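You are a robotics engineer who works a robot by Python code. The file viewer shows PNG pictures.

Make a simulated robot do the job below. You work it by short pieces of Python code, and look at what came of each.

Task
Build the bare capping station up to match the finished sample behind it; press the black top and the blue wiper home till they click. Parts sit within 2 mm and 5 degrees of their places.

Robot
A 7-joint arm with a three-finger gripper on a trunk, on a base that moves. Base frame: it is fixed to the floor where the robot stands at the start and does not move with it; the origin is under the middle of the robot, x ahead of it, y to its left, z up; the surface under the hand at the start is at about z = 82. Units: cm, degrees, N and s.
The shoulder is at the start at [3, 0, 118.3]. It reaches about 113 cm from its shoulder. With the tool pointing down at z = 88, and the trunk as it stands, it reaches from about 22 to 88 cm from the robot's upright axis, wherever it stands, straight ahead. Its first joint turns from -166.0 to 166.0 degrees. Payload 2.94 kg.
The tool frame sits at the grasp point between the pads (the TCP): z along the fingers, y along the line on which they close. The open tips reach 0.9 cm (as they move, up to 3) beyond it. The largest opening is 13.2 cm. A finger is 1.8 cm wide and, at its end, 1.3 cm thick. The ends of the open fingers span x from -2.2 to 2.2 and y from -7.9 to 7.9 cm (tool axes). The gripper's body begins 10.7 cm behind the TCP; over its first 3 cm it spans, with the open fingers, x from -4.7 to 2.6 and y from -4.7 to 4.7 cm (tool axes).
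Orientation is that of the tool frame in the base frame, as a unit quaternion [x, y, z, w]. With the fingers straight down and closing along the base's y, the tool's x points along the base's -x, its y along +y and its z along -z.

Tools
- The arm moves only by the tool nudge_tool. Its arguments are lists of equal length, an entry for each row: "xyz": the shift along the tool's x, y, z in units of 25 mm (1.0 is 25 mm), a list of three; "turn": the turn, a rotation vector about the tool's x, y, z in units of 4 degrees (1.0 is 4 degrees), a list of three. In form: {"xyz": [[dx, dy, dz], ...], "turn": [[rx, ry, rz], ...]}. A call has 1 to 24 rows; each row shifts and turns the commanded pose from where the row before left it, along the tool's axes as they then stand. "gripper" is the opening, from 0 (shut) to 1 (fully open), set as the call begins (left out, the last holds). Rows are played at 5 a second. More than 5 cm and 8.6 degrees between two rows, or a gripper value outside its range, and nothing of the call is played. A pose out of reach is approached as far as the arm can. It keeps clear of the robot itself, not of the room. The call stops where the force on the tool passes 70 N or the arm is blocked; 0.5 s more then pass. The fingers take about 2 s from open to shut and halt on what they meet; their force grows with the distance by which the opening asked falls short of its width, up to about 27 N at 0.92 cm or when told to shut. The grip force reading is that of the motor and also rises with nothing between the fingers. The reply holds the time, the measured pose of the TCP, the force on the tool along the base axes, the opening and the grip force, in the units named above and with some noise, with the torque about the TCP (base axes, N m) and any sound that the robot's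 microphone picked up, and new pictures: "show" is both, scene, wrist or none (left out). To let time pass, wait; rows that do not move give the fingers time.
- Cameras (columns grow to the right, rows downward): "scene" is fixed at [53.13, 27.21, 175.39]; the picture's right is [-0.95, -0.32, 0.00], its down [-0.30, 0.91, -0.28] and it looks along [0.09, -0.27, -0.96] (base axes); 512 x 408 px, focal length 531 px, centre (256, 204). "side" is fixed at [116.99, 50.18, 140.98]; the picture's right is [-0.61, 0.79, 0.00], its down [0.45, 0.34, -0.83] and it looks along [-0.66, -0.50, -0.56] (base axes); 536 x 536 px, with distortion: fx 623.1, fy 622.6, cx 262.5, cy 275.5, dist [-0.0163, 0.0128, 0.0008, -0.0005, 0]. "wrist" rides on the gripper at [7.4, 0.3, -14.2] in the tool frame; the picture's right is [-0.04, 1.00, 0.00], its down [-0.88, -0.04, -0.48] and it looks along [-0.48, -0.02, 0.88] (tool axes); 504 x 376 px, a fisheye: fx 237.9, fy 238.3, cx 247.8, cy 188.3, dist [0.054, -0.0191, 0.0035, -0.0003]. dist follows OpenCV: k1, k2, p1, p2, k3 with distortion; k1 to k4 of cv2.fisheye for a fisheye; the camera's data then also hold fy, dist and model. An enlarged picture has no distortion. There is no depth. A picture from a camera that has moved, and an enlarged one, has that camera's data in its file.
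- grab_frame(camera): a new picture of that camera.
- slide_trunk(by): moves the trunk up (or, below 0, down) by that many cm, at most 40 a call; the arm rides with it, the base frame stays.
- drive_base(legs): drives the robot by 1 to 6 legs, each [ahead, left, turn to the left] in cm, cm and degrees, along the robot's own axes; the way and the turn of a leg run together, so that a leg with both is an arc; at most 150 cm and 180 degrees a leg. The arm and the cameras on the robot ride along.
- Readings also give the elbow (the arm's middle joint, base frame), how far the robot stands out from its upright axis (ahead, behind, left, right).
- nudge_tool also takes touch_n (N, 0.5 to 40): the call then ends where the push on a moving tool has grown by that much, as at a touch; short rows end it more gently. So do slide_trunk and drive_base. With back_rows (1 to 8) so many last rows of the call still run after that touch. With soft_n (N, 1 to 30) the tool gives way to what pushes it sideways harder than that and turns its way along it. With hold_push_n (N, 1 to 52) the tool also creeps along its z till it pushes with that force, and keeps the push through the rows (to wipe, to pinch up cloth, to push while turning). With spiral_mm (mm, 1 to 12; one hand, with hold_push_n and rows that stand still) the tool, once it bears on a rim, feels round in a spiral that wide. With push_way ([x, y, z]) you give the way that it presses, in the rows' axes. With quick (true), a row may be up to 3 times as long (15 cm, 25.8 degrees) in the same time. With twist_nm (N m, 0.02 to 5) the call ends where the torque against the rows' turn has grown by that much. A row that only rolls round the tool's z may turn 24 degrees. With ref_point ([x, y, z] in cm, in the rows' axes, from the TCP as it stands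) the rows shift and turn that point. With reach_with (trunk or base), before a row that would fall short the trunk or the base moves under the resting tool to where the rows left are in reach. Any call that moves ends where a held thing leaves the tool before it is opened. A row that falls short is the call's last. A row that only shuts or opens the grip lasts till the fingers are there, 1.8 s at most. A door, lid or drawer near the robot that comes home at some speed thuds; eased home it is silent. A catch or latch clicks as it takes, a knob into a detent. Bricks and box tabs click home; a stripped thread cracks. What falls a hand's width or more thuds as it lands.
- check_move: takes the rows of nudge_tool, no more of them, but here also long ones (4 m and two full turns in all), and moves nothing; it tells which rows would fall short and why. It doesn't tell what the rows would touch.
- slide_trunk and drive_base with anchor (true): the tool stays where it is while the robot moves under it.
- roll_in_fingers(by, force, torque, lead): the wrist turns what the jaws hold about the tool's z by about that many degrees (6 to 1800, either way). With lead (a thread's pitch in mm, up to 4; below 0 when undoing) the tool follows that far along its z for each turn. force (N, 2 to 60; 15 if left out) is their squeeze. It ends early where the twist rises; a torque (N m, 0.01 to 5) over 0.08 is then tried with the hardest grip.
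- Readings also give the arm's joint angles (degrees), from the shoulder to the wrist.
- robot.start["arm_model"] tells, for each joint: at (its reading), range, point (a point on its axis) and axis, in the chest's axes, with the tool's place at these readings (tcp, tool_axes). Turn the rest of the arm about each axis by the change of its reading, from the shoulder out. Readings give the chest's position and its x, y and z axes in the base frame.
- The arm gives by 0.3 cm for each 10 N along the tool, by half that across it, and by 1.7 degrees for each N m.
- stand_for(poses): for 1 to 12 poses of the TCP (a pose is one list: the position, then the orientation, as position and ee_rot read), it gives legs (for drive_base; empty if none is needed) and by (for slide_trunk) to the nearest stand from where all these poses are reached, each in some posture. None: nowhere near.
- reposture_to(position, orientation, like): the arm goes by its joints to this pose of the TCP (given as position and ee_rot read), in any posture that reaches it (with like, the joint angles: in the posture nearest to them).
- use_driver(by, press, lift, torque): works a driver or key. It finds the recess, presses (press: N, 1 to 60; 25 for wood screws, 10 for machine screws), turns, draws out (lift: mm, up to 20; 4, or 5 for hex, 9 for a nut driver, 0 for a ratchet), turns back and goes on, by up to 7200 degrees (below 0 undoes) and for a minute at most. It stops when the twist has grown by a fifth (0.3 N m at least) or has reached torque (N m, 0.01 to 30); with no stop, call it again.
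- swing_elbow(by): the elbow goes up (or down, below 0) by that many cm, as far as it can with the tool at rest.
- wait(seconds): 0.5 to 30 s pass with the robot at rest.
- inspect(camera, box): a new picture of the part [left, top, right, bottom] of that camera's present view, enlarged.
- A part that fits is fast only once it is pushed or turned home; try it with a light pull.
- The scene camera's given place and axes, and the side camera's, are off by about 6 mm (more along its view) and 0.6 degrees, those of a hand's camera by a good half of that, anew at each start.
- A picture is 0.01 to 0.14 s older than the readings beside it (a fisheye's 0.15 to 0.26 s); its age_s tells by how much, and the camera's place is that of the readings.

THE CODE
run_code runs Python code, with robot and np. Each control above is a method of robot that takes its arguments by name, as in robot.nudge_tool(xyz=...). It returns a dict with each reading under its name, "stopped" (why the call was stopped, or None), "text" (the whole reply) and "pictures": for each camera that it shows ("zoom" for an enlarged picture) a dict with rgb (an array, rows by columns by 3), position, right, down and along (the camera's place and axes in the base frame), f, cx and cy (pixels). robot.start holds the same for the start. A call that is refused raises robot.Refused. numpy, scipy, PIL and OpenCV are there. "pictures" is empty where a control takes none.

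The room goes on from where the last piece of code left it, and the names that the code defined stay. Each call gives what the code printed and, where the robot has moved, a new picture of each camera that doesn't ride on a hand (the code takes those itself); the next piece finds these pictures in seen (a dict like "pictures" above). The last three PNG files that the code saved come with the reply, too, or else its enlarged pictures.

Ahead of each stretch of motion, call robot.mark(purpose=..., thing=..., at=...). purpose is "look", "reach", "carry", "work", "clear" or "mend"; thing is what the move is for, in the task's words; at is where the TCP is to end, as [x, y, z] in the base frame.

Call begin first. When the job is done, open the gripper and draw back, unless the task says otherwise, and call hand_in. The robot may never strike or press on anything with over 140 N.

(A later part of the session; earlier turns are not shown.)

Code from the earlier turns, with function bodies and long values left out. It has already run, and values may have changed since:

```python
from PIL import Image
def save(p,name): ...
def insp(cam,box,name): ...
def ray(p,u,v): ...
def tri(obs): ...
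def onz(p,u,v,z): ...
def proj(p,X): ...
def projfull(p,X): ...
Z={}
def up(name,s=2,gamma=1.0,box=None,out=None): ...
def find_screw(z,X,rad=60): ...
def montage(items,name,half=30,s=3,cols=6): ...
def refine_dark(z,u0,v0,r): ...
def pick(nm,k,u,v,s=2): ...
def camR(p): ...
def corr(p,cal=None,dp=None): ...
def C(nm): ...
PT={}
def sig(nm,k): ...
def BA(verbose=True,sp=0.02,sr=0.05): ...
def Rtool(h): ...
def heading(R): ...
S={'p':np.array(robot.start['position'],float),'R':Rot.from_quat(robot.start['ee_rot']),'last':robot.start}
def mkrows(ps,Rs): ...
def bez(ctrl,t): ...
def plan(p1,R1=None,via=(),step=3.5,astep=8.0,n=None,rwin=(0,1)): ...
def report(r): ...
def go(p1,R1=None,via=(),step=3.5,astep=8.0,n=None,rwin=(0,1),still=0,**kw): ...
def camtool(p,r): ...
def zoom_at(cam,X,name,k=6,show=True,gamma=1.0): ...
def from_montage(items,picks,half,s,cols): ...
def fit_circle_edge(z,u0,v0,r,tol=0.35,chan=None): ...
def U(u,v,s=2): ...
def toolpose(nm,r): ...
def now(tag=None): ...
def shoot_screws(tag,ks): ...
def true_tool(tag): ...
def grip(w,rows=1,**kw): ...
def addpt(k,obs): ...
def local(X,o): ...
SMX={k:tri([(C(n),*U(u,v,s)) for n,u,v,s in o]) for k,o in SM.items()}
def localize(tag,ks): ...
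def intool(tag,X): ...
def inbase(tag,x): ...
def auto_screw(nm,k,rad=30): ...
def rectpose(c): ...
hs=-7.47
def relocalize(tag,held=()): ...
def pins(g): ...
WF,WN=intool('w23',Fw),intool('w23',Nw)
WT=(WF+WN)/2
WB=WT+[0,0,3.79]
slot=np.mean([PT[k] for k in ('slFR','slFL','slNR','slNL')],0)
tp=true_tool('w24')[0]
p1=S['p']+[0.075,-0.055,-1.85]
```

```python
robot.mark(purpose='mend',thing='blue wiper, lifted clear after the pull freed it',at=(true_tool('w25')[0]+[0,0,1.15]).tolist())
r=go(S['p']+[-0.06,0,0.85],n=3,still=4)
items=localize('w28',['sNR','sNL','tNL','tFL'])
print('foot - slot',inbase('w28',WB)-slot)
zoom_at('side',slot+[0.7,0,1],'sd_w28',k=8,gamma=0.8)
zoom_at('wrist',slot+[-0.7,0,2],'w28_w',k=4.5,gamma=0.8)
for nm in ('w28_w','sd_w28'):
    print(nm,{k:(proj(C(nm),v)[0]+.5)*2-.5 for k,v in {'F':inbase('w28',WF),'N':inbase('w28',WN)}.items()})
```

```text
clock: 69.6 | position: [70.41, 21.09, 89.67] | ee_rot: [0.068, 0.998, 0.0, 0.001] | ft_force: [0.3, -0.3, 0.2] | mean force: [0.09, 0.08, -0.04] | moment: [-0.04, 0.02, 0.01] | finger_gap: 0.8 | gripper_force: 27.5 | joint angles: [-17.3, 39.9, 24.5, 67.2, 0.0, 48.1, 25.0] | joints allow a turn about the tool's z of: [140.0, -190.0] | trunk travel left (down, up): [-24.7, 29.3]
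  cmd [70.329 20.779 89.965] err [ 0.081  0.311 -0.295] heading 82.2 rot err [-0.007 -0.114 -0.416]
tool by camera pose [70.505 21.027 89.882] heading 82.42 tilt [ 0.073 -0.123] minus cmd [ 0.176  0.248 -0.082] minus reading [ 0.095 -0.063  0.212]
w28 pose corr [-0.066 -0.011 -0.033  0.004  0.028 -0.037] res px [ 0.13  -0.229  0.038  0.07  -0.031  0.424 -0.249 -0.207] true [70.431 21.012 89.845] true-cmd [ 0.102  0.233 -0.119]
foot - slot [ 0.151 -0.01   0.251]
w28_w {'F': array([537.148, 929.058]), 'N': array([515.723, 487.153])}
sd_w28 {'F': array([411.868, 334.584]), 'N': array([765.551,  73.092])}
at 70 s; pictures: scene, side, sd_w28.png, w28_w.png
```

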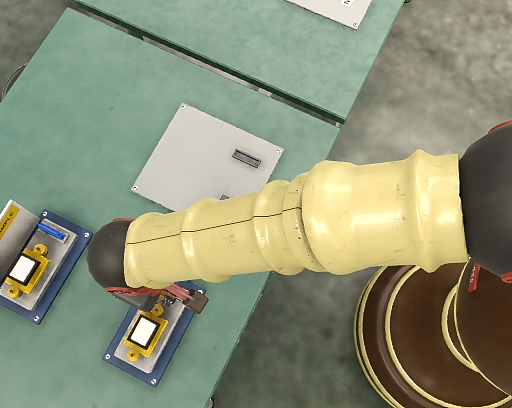

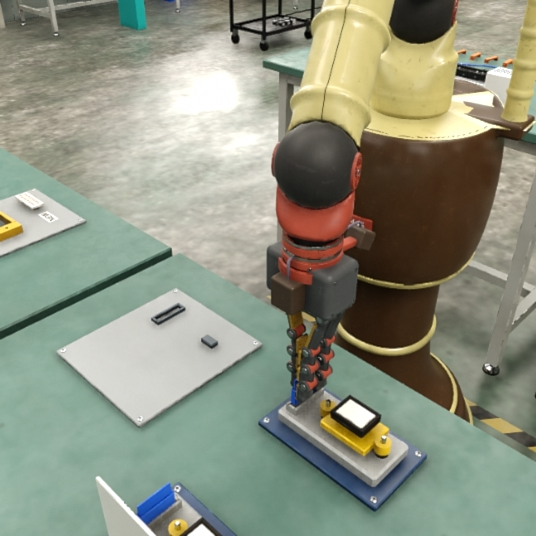

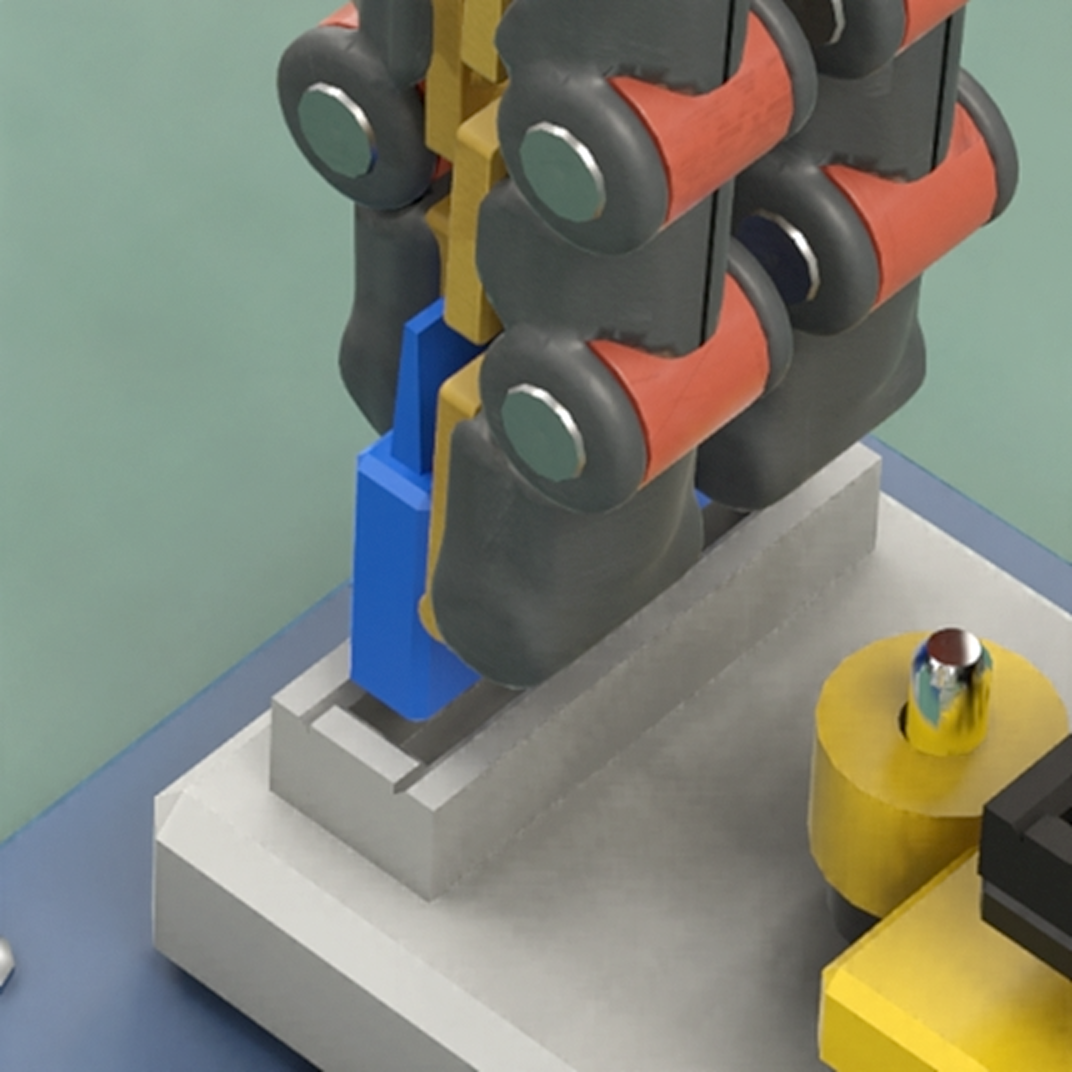

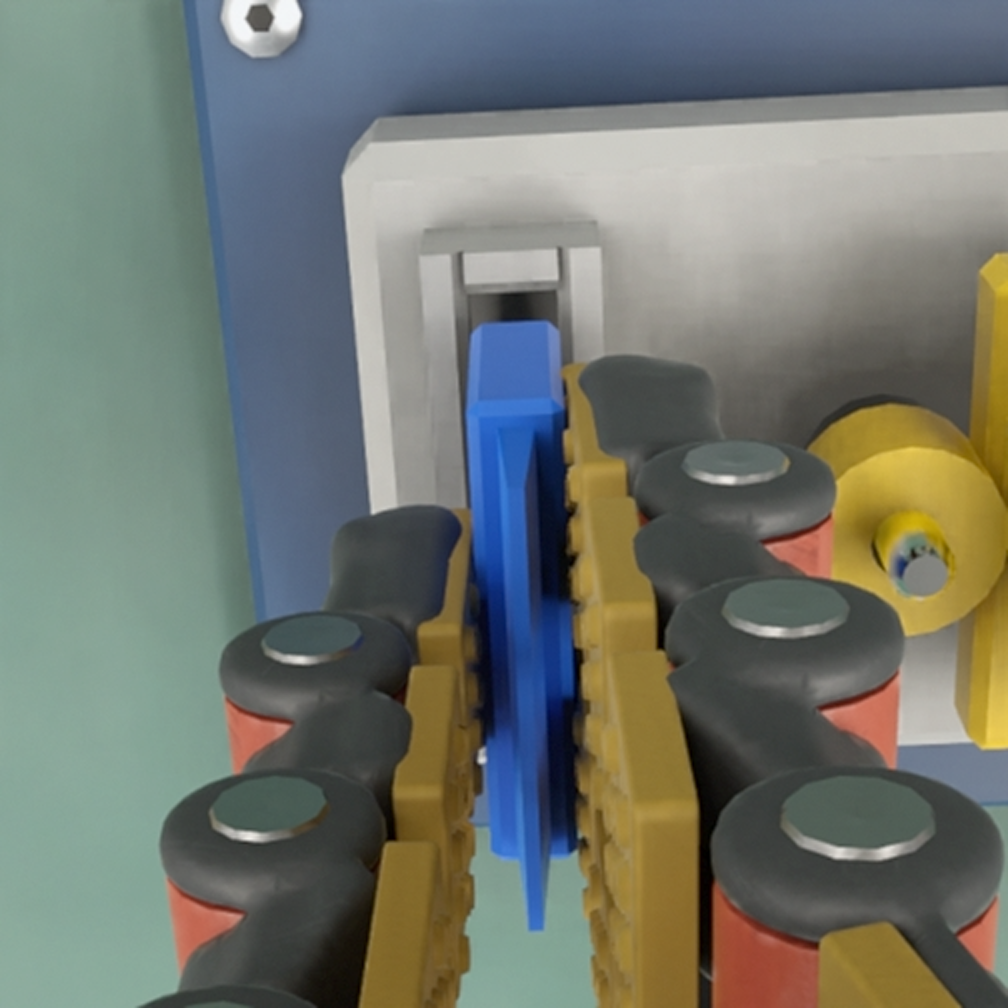

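```python
robot.mark(purpose='work',thing='blue wiper, pressed home till it clicks',at=true_tool('w25')[0].tolist())
p1=S['p']+[-0.125,0.02,-1.9]
r=go(p1,via=[p1+[0,0,1.9],p1+[0,0,1.9],p1+[0,0,1.85],p1+[0,0,1.8]],step=0.22,touch_n=22,still=3)
items=localize('w29',['sNR','sNL','tNL','tFL'])
print('foot - slot',inbase('w29',WB)-slot,'blade top local',local(inbase('w29',WT),(PT['postL']+PT['postR'])/2))
zoom_at('side',slot+[0.7,0,1],'sd_w29',k=8,show=False)
Image.fromarray(np.hstack([Z['sd_w25']['rgb'],Z['sd_w29']['rgb']])).save('m.png')
```

```text
clock: 72.8 | position: [70.27, 21.07, 88.54] | ee_rot: [0.066, 0.998, 0.0, -0.001] | ft_force: [-2.5, -0.6, 14.8] | mean force: [-2.97, 0.12, 14.72] | moment: [0.04, 0.11, 0.02] | finger_gap: 0.8 | gripper_force: 27.1 | joint angles: [-17.3, 41.2, 24.7, 66.5, 0.1, 47.4, 24.8] | joints allow a turn about the tool's z of: [140.0, -190.0] | trunk travel left (down, up): [-24.7, 29.3] | heard: snap
  cmd [70.204 20.799 88.065] err [0.066 0.271 0.475] heading 82.43 rot err [ 0.007  0.114 -0.187]
tool by camera pose [70.299 21.008 88.753] heading 82.31 tilt [ 0.016 -0.023] minus cmd [0.095 0.209 0.688] minus reading [ 0.029 -0.062  0.213]
w29 pose corr [ 0.001 -0.006 -0.142  0.001 -0.005  0.114] res px [-0.04  -0.285  0.02  -0.115  0.168  0.634 -0.155 -0.045] true [70.304 21.017 88.611] true-cmd [0.1   0.218 0.546]
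foot - slot [ 0.021  0.001 -0.984] blade top local [ 0.003 -7.598  0.984]
at 73 s; pictures: scene, side, m.png
```

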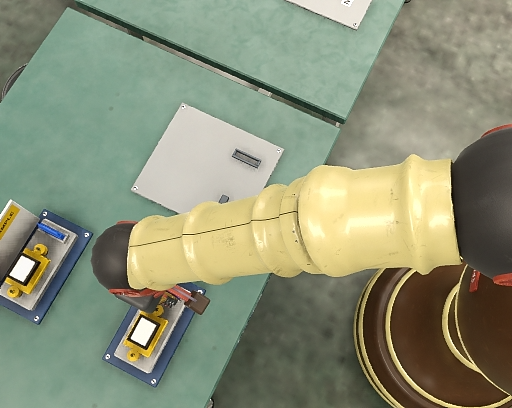

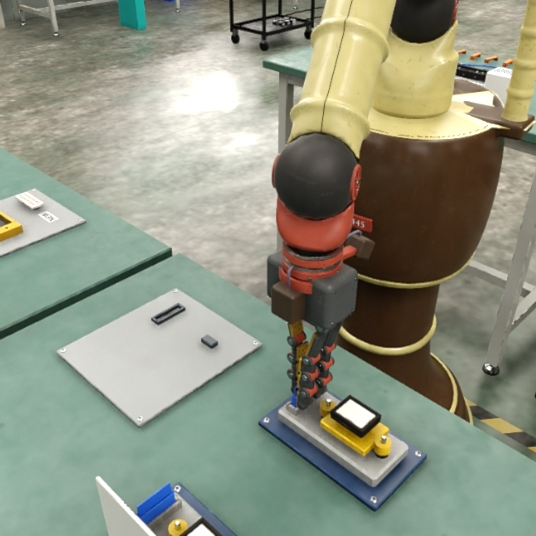

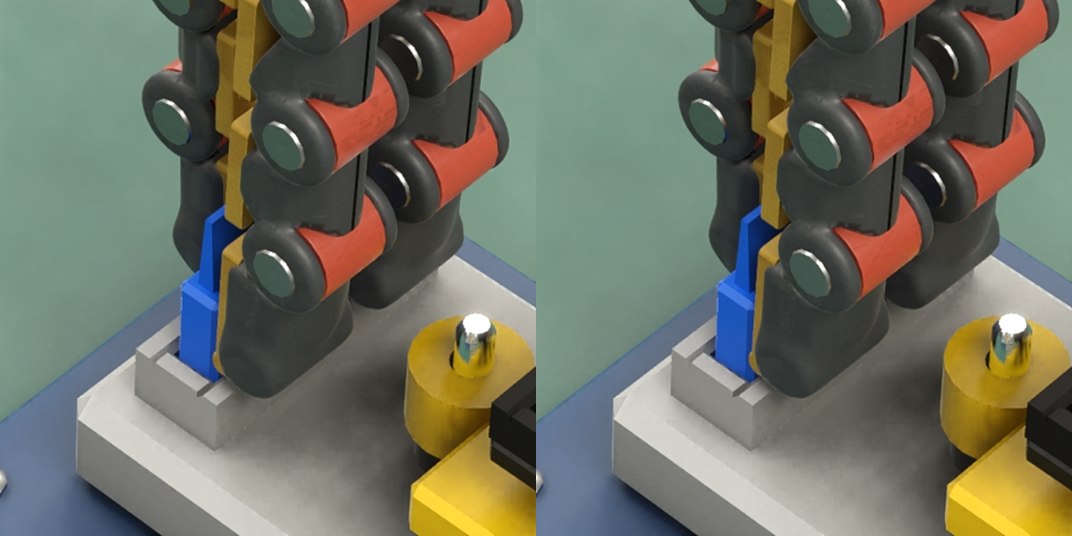

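```python
robot.mark(purpose='work',thing='blue wiper, light pull to check the fit',at=true_tool('w29')[0].tolist())
r=go(S['p']+[0,0,0.84],n=5,still=5)
items=localize('w30',['sNR','sNL','tNL','tFL'])
print('foot - slot',inbase('w30',WB)-slot)
zoom_at('side',slot+[0.7,0,1],'sd_w30',k=8,show=False)
Image.fromarray(np.hstack([Z['sd_w29']['rgb'],Z['sd_w30']['rgb']])).save('m.png')
```

```text
clock: 74.9 | position: [70.23, 21.15, 88.63] | ee_rot: [0.067, 0.998, -0.001, 0.003] | ft_force: [3.9, 0.7, -0.7] | mean force: [3.17, 0.26, -0.87] | moment: [0.03, -0.12, 0.03] | finger_gap: 0.8 | gripper_force: 26.7 | joint angles: [-17.4, 40.1, 25.1, 67.5, -0.1, 46.6, 25.1] | joints allow a turn about the tool's z of: [140.0, -190.0] | trunk travel left (down, up): [-24.7, 29.3] | heard: pop
  cmd [70.204 20.799 88.905] err [ 0.026  0.351 -0.275] heading 82.32 rot err [-0.136 -0.336 -0.301]
tool by camera pose [70.362 21.112 88.77 ] heading 82.46 tilt [ 0.299 -0.084] minus cmd [ 0.158  0.313 -0.135] minus reading [ 0.132 -0.038  0.14 ]
w30 pose corr [-0.121 -0.099 -0.033  0.005 -0.016 -0.052] res px [-0.22  -0.571  0.052  0.424  0.234  0.184 -0.021  0.142] true [70.243 21.008 88.739] true-cmd [ 0.04   0.209 -0.166]
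foot - slot [-0.018 -0.012 -0.855]
at 75 s; pictures: scene, side, m.png
```

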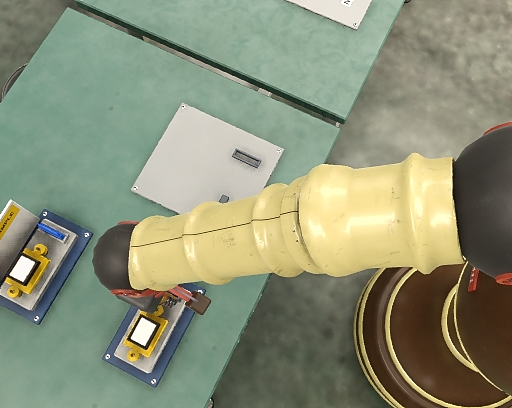

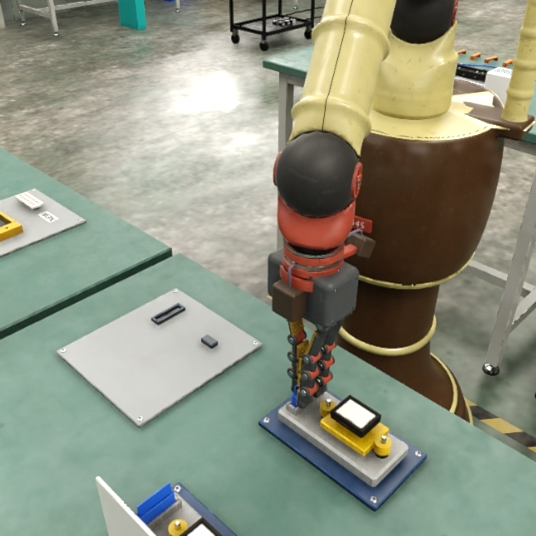

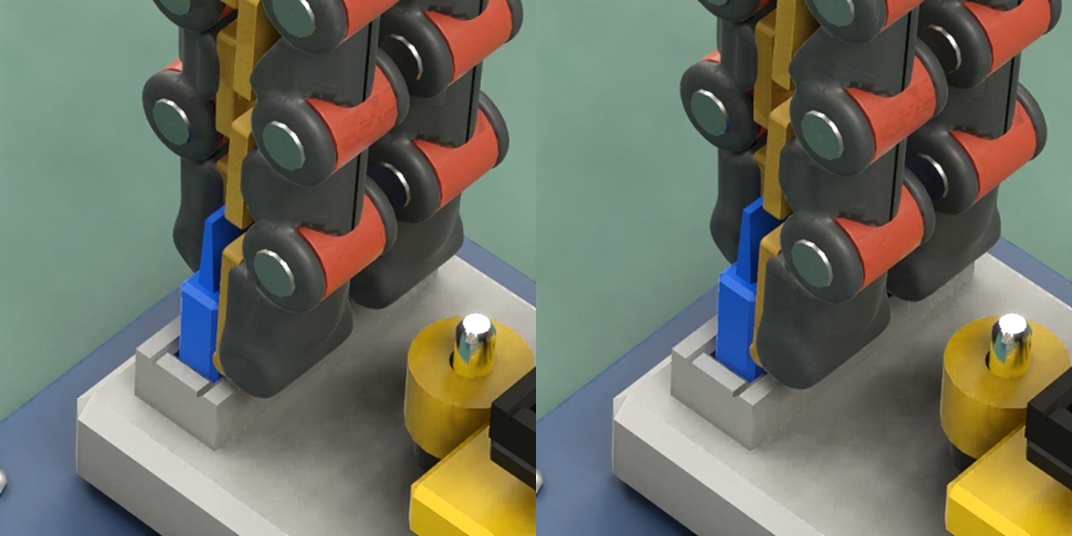

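```python
robot.mark(purpose='mend',thing='blue wiper, lifted clear after the pull freed it',at=(true_tool('w29')[0]+[0,0,1.1]).tolist())
r=go(S['p']+[0.01,0,0.95],n=3,still=1)
robot.mark(purpose='work',thing='blue wiper, pressed home till it clicks',at=true_tool('w29')[0].tolist())
p1=S['p'].copy();p1[2]=88.28
r=go(p1,step=0.22,touch_n=18,still=4)
items=localize('w31',['sNR','sNL','tNL','tFL'])
print('foot - slot',inbase('w31',WB)-slot,'blade top local',local(inbase('w31',WT),(PT['postL']+PT['postR'])/2))
```

```text
clock: 76.1 | position: [70.29, 21.02, 89.47] | ee_rot: [0.067, 0.998, -0.001, -0.001] | ft_force: [1.2, -0.1, -0.8] | moment: [0.0, 0.0, 0.0] | finger_gap: 0.8 | gripper_force: 27.0 | joint angles: [-17.4, 39.7, 24.8, 67.5, 0.0, 47.7, 25.1] | joints allow a turn about the tool's z of: [140.0, -190.0] | trunk travel left (down, up): [-24.7, 29.3]
  cmd [70.214 20.799 89.855] err [ 0.076  0.221 -0.385] heading 82.32 rot err [-0.107  0.122 -0.301]
clock: 79.1 | position: [70.44, 21.02, 88.65] | ee_rot: [0.067, 0.998, 0.0, 0.0] | ft_force: [-2.0, 0.8, 9.9] | mean force: [-2.11, 1.32, 10.27] | moment: [0.01, 0.05, 0.01] | finger_gap: 0.8 | gripper_force: 27.3 | joint angles: [-17.3, 41.0, 24.8, 66.7, 0.1, 47.2, 24.8] | joints allow a turn about the tool's z of: [140.0, -190.0] | trunk travel left (down, up): [-24.7, 29.3] | heard: snap
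  cmd [70.214 20.799 88.28 ] err [0.226 0.221 0.37 ] heading 82.32 rot err [ 0.     0.    -0.301]
tool by camera pose [70.476 21.17  88.684] heading 82.37 tilt [0.039 0.036] minus cmd [0.262 0.371 0.404] minus reading [0.036 0.15  0.034]
w31 pose corr [-0.176 -0.15  -0.069 -0.04   0.001  0.043] res px [-0.032 -0.363 -0.025 -0.032  0.139  0.497 -0.176  0.036] true [70.301 21.015 88.616] true-cmd [0.087 0.216 0.336]
foot - slot [ 0.019  0.001 -0.978] blade top local [ 0.001 -7.599  0.99 ]
at 79 s; pictures: scene, side, 551_zoom.png, 553_zoom.png, 555_zoom.png
```

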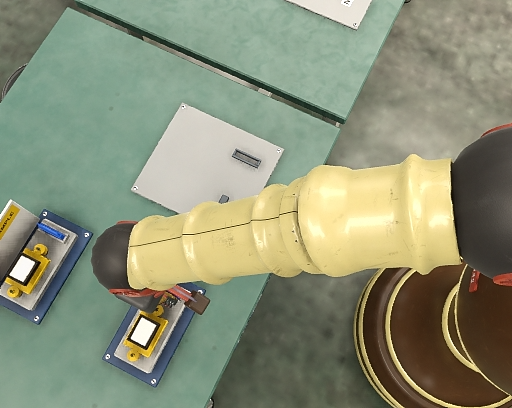

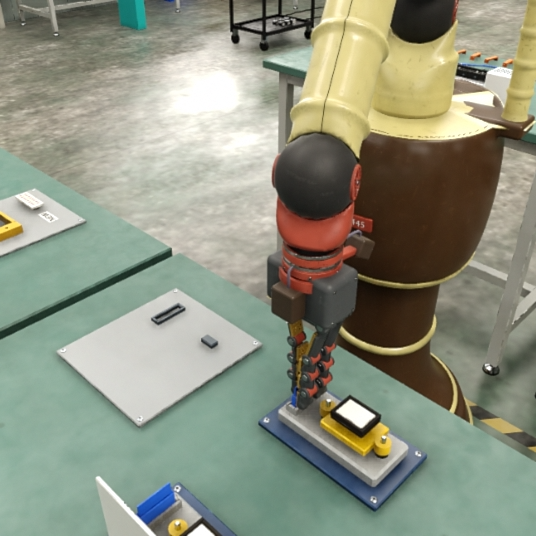

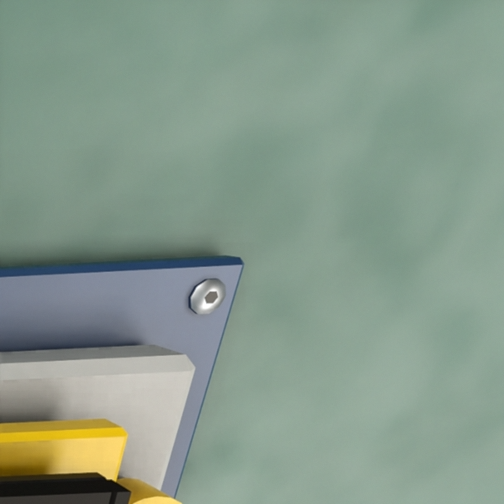

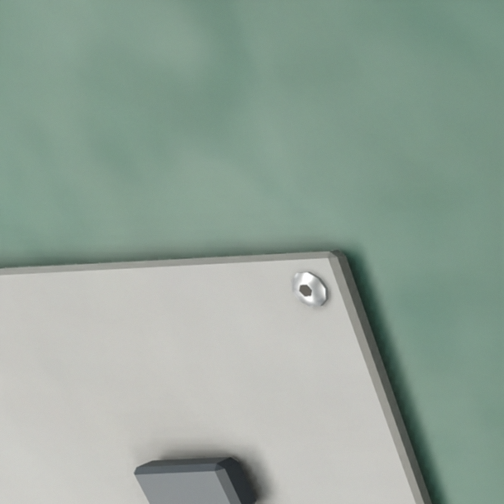

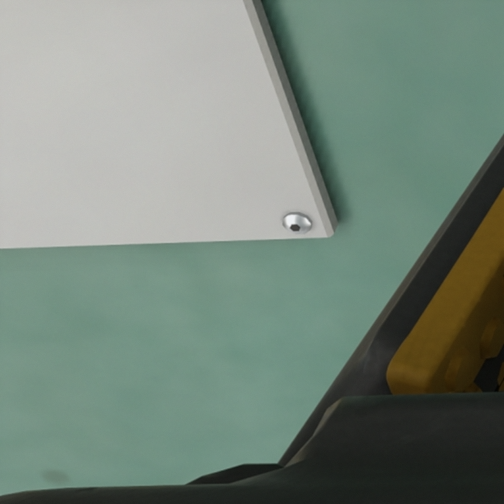

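```python
robot.mark(purpose='work',thing='blue wiper, light pull to check the fit',at=true_tool('w31')[0].tolist())
zoom_at('side',slot+[0.7,0,1],'sd_w31',k=8,show=False)
r=go(S['p']+[0,0.01,0.36],n=4,still=4)
for i in range(3):
    f=r['mean force'][2]
    if f<-0.45 or 'heard' in r['text']: break
    r=go(S['p']+[0,0,min(0.16,(f+0.9)/24)],n=2,still=5)
items=localize('w32',['sNR','sNL','tNL','tFL'])
print('foot - slot',inbase('w32',WB)-slot)
zoom_at('side',slot+[0.7,0,1],'sd_w32',k=8,show=False)
Image.fromarray(np.hstack([Z['sd_w31']['rgb'],Z['sd_w32']['rgb']])).save('m.png')
```

```text
clock: 80.8 | position: [70.43, 21.03, 88.65] | ee_rot: [0.067, 0.998, 0.0, 0.0] | ft_force: [0.6, -0.8, 4.1] | mean force: [-0.04, -0.34, 4.45] | moment: [0.01, 0.03, 0.0] | finger_gap: 0.8 | gripper_force: 26.8 | joint angles: [-17.4, 40.7, 24.9, 67.0, 0.0, 47.1, 25.0] | joints allow a turn about the tool's z of: [140.0, -190.0] | trunk travel left (down, up): [-24.7, 29.3]
  cmd [70.214 20.809 88.64 ] err [0.216 0.221 0.01 ] heading 82.32 rot err [ 0.     0.    -0.301]
clock: 82.3 | position: [70.43, 21.02, 88.65] | ee_rot: [0.067, 0.998, 0.001, 0.001] | ft_force: [1.7, 2.2, 0.6] | mean force: [1.64, 2.0, -0.35] | moment: [0.05, -0.06, 0.02] | finger_gap: 0.8 | gripper_force: 26.6 | joint angles: [-17.3, 40.4, 25.0, 67.2, 0.1, 46.9, 24.9] | joints allow a turn about the tool's z of: [140.0, -190.0] | trunk travel left (down, up): [-24.7, 29.3]
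  cmd [70.214 20.809 88.8  ] err [ 0.216  0.211 -0.15 ] heading 82.32 rot err [ 0.107 -0.122 -0.301]
clock: 83.8 | position: [70.43, 21.02, 88.65] | ee_rot: [0.067, 0.998, 0.001, 0.001] | ft_force: [1.8, 3.7, 0.3] | mean force: [2.03, 2.09, -0.41] | moment: [0.06, -0.02, 0.03] | finger_gap: 0.8 | gripper_force: 26.7 | joint angles: [-17.3, 40.4, 25.0, 67.2, 0.1, 46.9, 24.8] | joints allow a turn about the tool's z of: [140.0, -190.0] | trunk travel left (down, up): [-24.7, 29.3]
  cmd [70.214 20.809 88.823] err [ 0.216  0.211 -0.173] heading 82.32 rot err [ 0.107 -0.122 -0.301]
clock: 85.3 | position: [70.43, 21.02, 88.65] | ee_rot: [0.067, 0.998, 0.001, 0.001] | ft_force: [2.9, 2.2, -1.8] | mean force: [2.65, 2.61, -1.87] | moment: [0.06, -0.02, -0.02] | finger_gap: 0.8 | gripper_force: 26.4 | joint angles: [-17.3, 40.3, 25.1, 67.3, 0.2, 46.8, 24.8] | joints allow a turn about the tool's z of: [140.0, -190.0] | trunk travel left (down, up): [-24.7, 29.3]
  cmd [70.214 20.809 88.843] err [ 0.216  0.211 -0.193] heading 82.32 rot err [ 0.107 -0.122 -0.301]
tool by camera pose [70.474 21.168 88.683] heading 82.37 tilt [0.115 0.068] minus cmd [ 0.261  0.359 -0.16 ] minus reading [0.044 0.148 0.033]
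w32 pose corr [-0.184 -0.155 -0.07  -0.034 -0.01   0.042] res px [-0.062 -0.436  0.012 -0.045  0.245  0.662 -0.294  0.033] true [70.294 21.01  88.615] true-cmd [ 0.08   0.201 -0.228]
foot - slot [ 0.019 -0.001 -0.979]
at 85 s; pictures: scene, side, m.png
```

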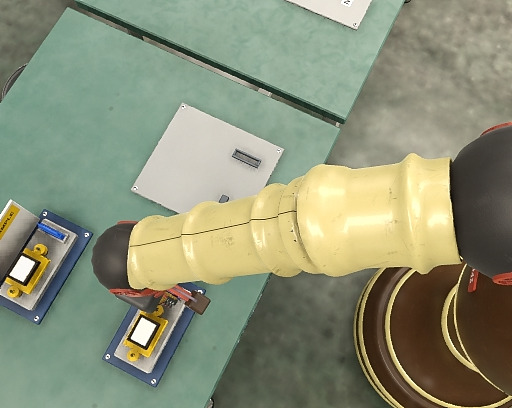

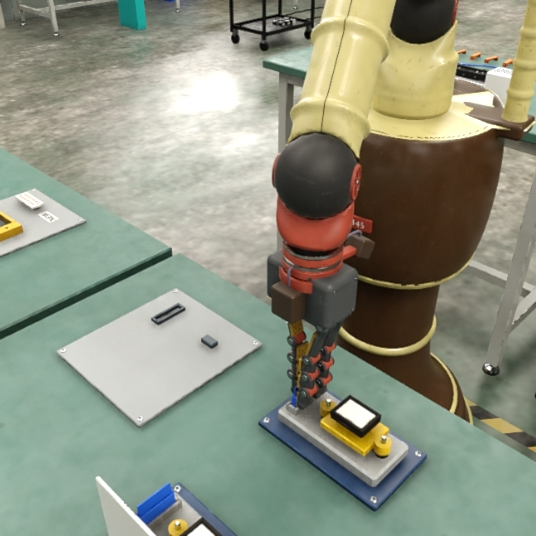

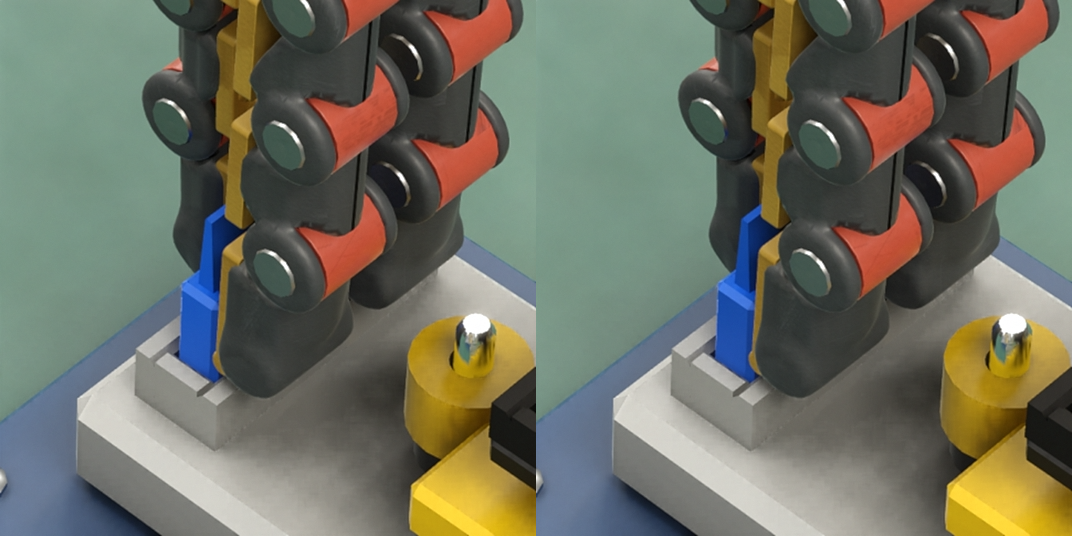

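```python
end=np.array([64.0,14.0,104.0])
robot.mark(purpose='clear',thing='blue wiper',at=end.tolist())
r=go(S['p']+[0,0,-0.12],n=1,gripper=1.7/13.22,still=4)
assert 'heard' not in r['text'] and r['finger_gap']>1.4
r=go(end,via=[S['p']+[0,0,6],S['p']+[0,0,11]],step=3.0,still=2)
zoom_at('scene',[70.9,25.8,87.5],'sc_end',k=4.3,gamma=0.8)
zoom_at('side',[70.9,26,87],'sd_end',k=4.2,gamma=0.8)
```

```text
clock: 86.4 | position: [70.41, 21.13, 88.32] | ee_rot: [0.067, 0.998, 0.0, 0.0] | ft_force: [0.5, -0.5, -0.1] | mean force: [-0.12, -0.16, 0.33] | moment: [0.0, -0.01, 0.01] | finger_gap: 1.7 | gripper_force: 0.0 | joint angles: [-17.3, 40.6, 25.0, 67.1, 0.1, 46.9, 24.9] | joints allow a turn about the tool's z of: [140.0, -190.0] | trunk travel left (down, up): [-24.7, 29.3]
  cmd [70.214 20.809 88.723] err [ 0.196  0.321 -0.403] heading 82.32 rot err [ 0.     0.    -0.301]
clock: 88.7 | position: [64.18, 14.37, 103.65] | ee_rot: [0.066, 0.998, 0.001, 0.001] | ft_force: [0.0, -0.2, 0.6] | mean force: [-0.02, 0.22, -0.15] | moment: [0.01, 0.03, 0.01] | finger_gap: 1.7 | gripper_force: 0.0 | joint angles: [-13.1, 20.1, 25.0, 81.6, 0.1, 53.1, 20.7] | joints allow a turn about the tool's z of: [150.0, -190.0] | trunk travel left (down, up): [-24.7, 29.3]
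  cmd [ 64.  14. 104.] err [ 0.18  0.37 -0.35] heading 82.43 rot err [ 0.107 -0.122 -0.187]
at 89 s; pictures: scene, side, sc_end.png, sd_end.png
```

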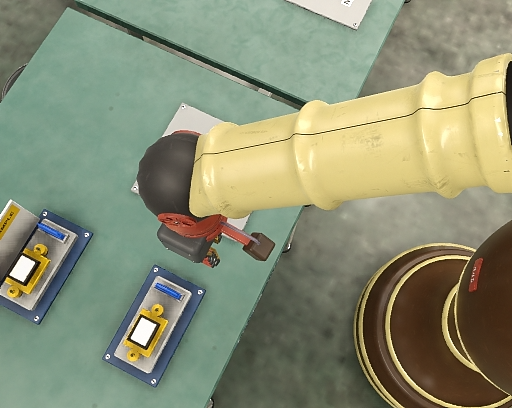

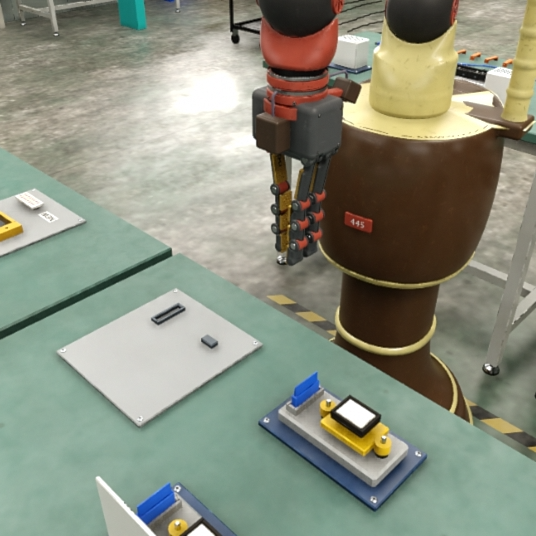

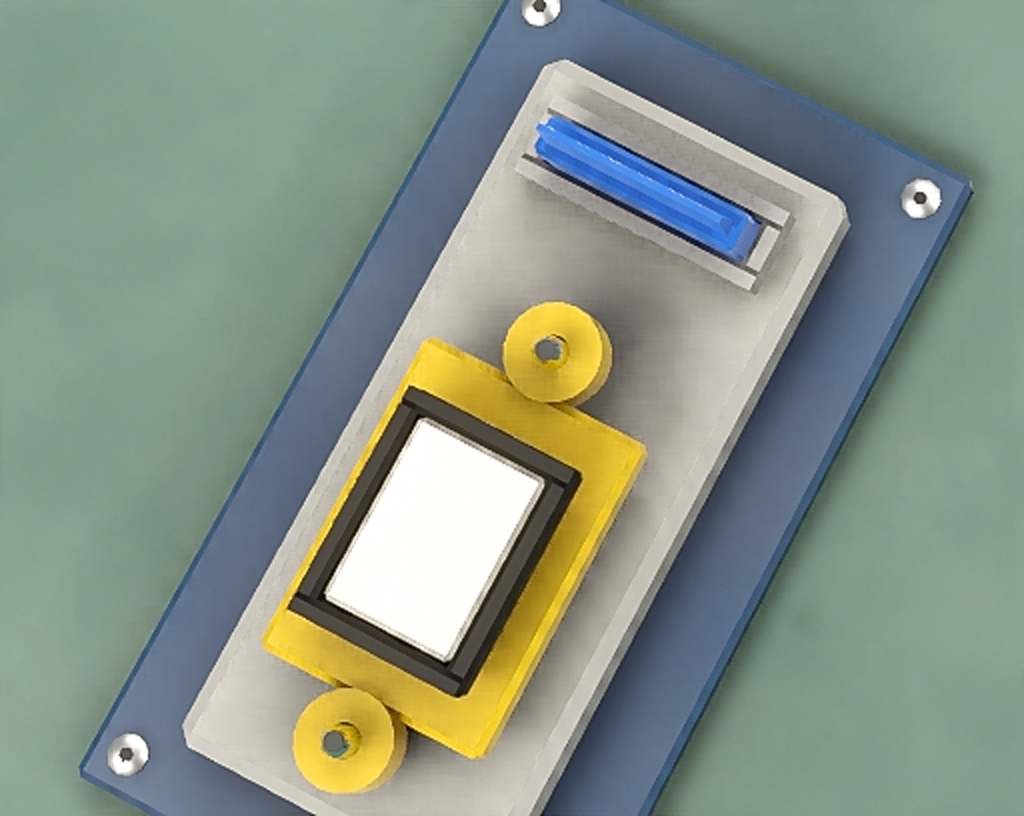

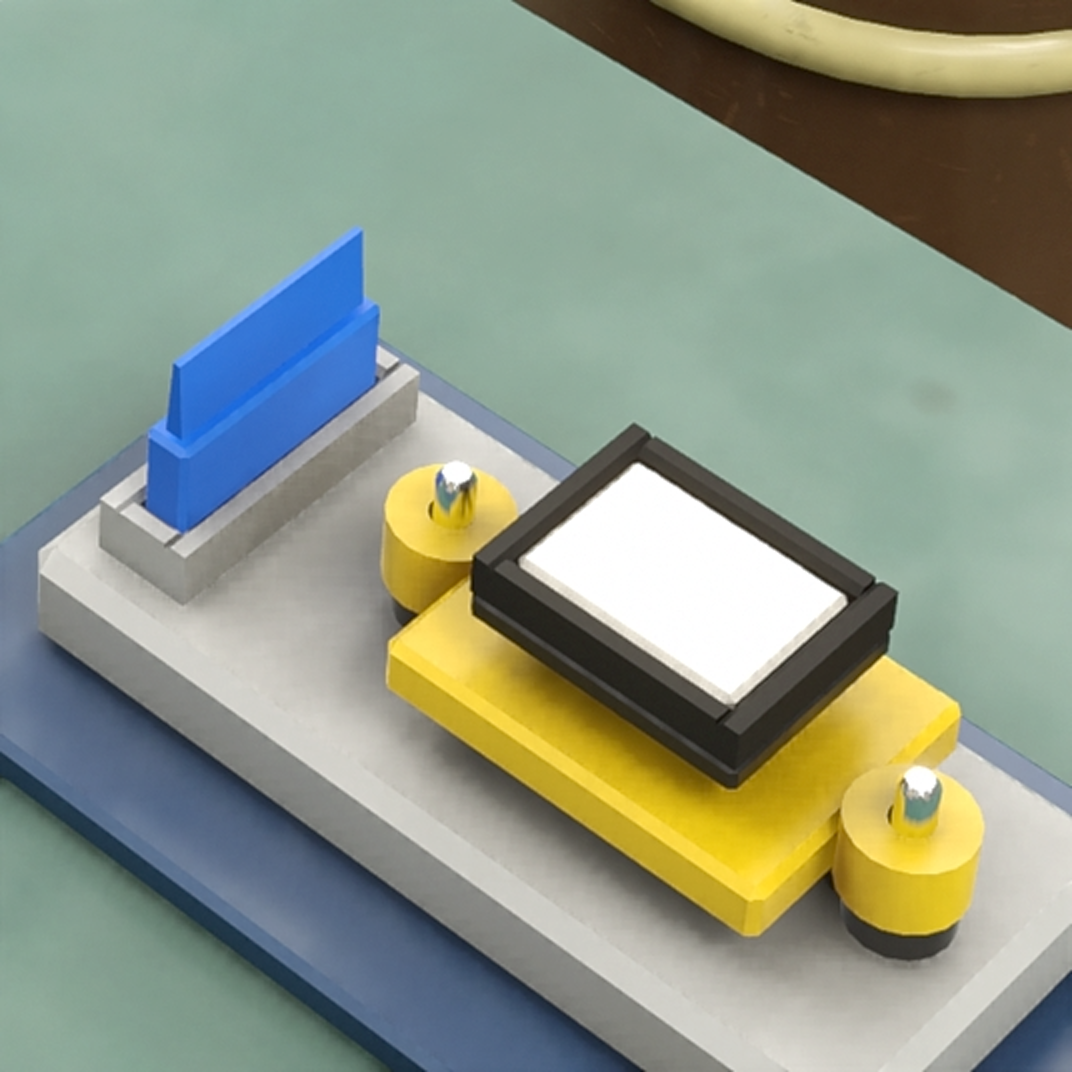

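```python
E={'wF':((539,126),(176,366)),'wN':((722,221),(360,230)),'rimFR':((411,386),(473,557)),'rimNR':((574,470),(635,423)),'rimNL':((453,696),(898,594)),'rimFL':((288,608),(739,736)),
'padFR':((421,420),(528,557)),'padNR':((540,481),(638,463)),'padNL':((444,656),(841,596)),'padFL':((329,595),(732,694)),'ringR':((553,352),(450,512))}
o=(PT['postL']+PT['postR'])/2;osm=(SMX['postL'][0]+SMX['postR'][0])/2
EX={}
for k,(a_,b_) in E.items():
    X,e=tri([(C('sc_end'),*U(*a_)),(C('sd_end'),*U(*b_))]);EX[k]=X
    print(k,local(X,o),'sample',local(SMX[k][0],osm),'diff mm',round(10*np.linalg.norm(local(X,o)-local(SMX[k][0],osm)),1))
for n in ('rim','pad'):
    c_,h_,_,_=rectpose({k:EX[n+k] for k in ('FR','NR','NL','FL')});print(n,local(c_,o),'yaw off',round(h_-hs,2))
```

```text
wF [ 1.979 -7.63   0.958] sample [ 1.991 -7.598  1.074] diff mm 1.2
wN [-2.021 -7.597  0.957] sample [-1.978 -7.61   1.023] diff mm 0.8
rimFR [ 1.762 -2.309  0.848] sample [ 1.797 -2.263  0.928] diff mm 1.0
rimNR [-1.768 -2.298  0.91 ] sample [-1.757 -2.257  0.908] diff mm 0.4
rimNL [-1.753  2.249  0.873] sample [-1.719  2.258  0.82 ] diff mm 0.6
rimFL [1.779 2.232 0.857] sample [1.801 2.269 0.916] diff mm 0.7
padFR [ 1.256 -1.808  0.855] sample [ 1.253 -1.779  0.833] diff mm 0.4
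padNR [-1.273 -1.842  0.8  ] sample [-1.233 -1.744  0.868] diff mm 1.3
padNL [-1.233  1.697  0.812] sample [-1.167  1.789  0.741] diff mm 1.3
padFL [1.223 1.698 0.812] sample [1.348 1.774 0.724] diff mm 1.7
ringR [ 0.016 -4.044 -0.827] sample [ 0.022 -3.996 -0.788] diff mm 0.6
rim [ 0.005 -0.031  0.872] yaw off -0.21
pad [-0.007 -0.064  0.82 ] yaw off 0.16
at 89 s; pictures: none, as the robot has not moved
```

```python
end=S['p']+[-4,-4,5]
robot.mark(purpose='clear',thing='finished capping station',at=end.tolist())
r=go(end,n=7,gripper=1.0,still=2)
z=zoom_at('side',[70.9,26,87],'sd_end2',k=4.2,gamma=0.8)
```

```text
clock: 90.7 | position: [60.12, 10.48, 108.83] | ee_rot: [0.066, 0.998, 0.001, 0.003] | ft_force: [0.5, 0.7, -0.1] | mean force: [-0.28, -0.49, 0.19] | moment: [-0.02, -0.02, 0.03] | finger_gap: 13.17 | gripper_force: 0.2 | joint angles: [-10.2, 11.2, 24.9, 88.3, 0.1, 55.0, 17.8] | joints allow a turn about the tool's z of: [150.0, -190.0] | trunk travel left (down, up): [-24.7, 29.3]
  cmd [ 60.  10. 109.] err [ 0.12  0.48 -0.17] heading 82.43 rot err [ 0.092 -0.35  -0.187]
at 91 s; pictures: scene, side, sd_end2.png
```

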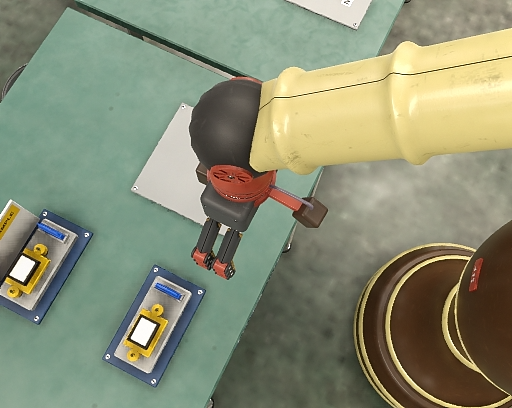

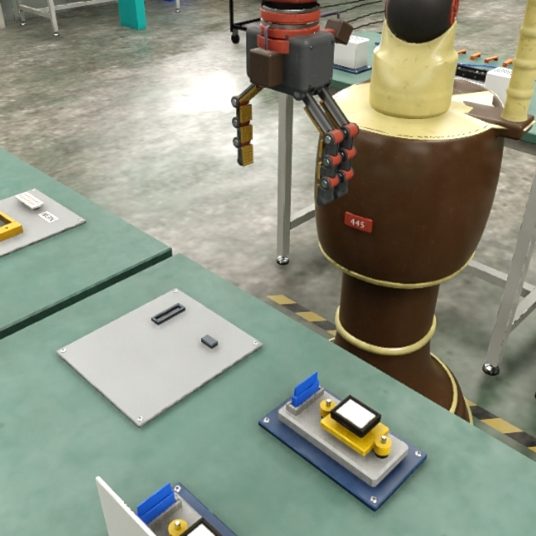

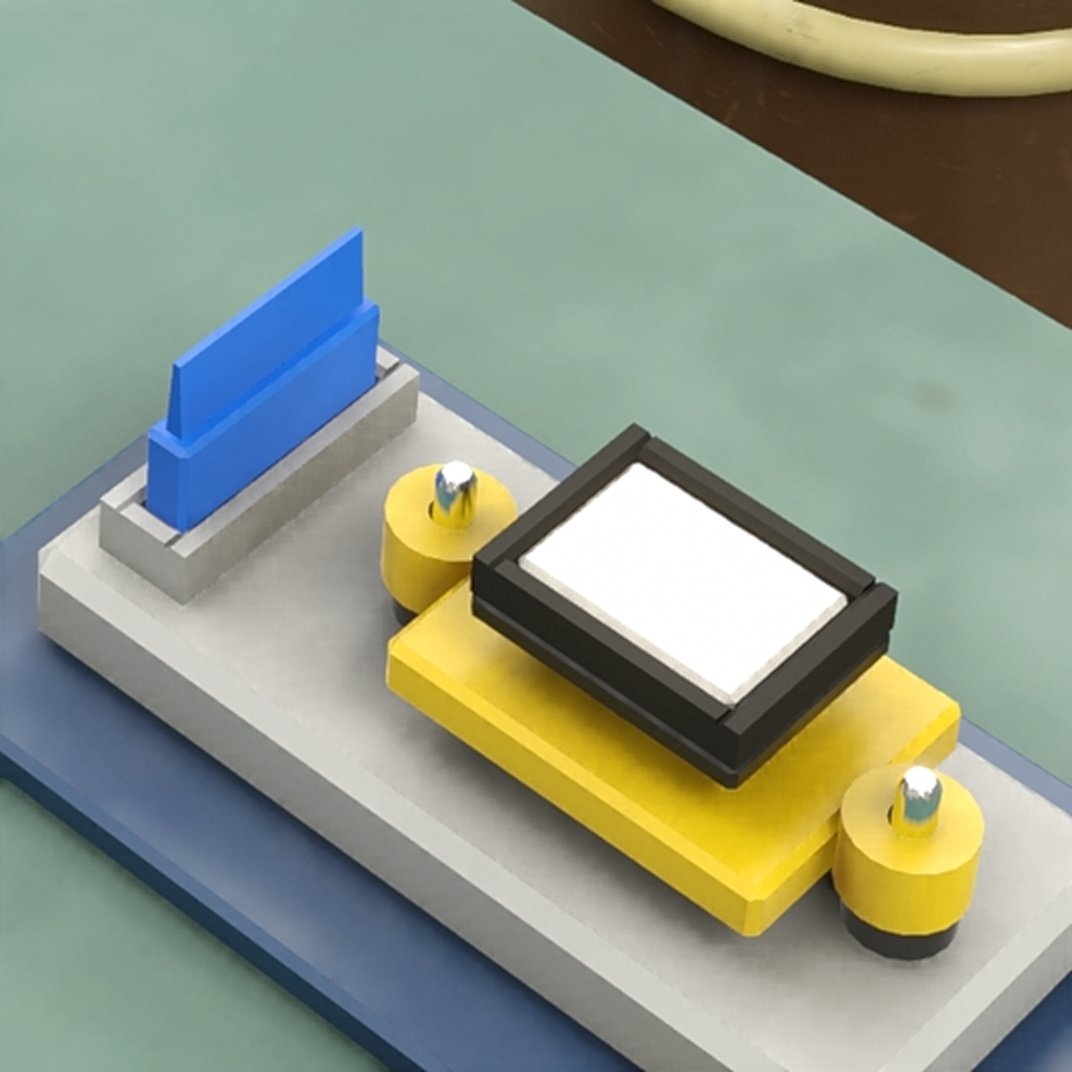

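Request:
hand_in()

```text
Handed in.
```

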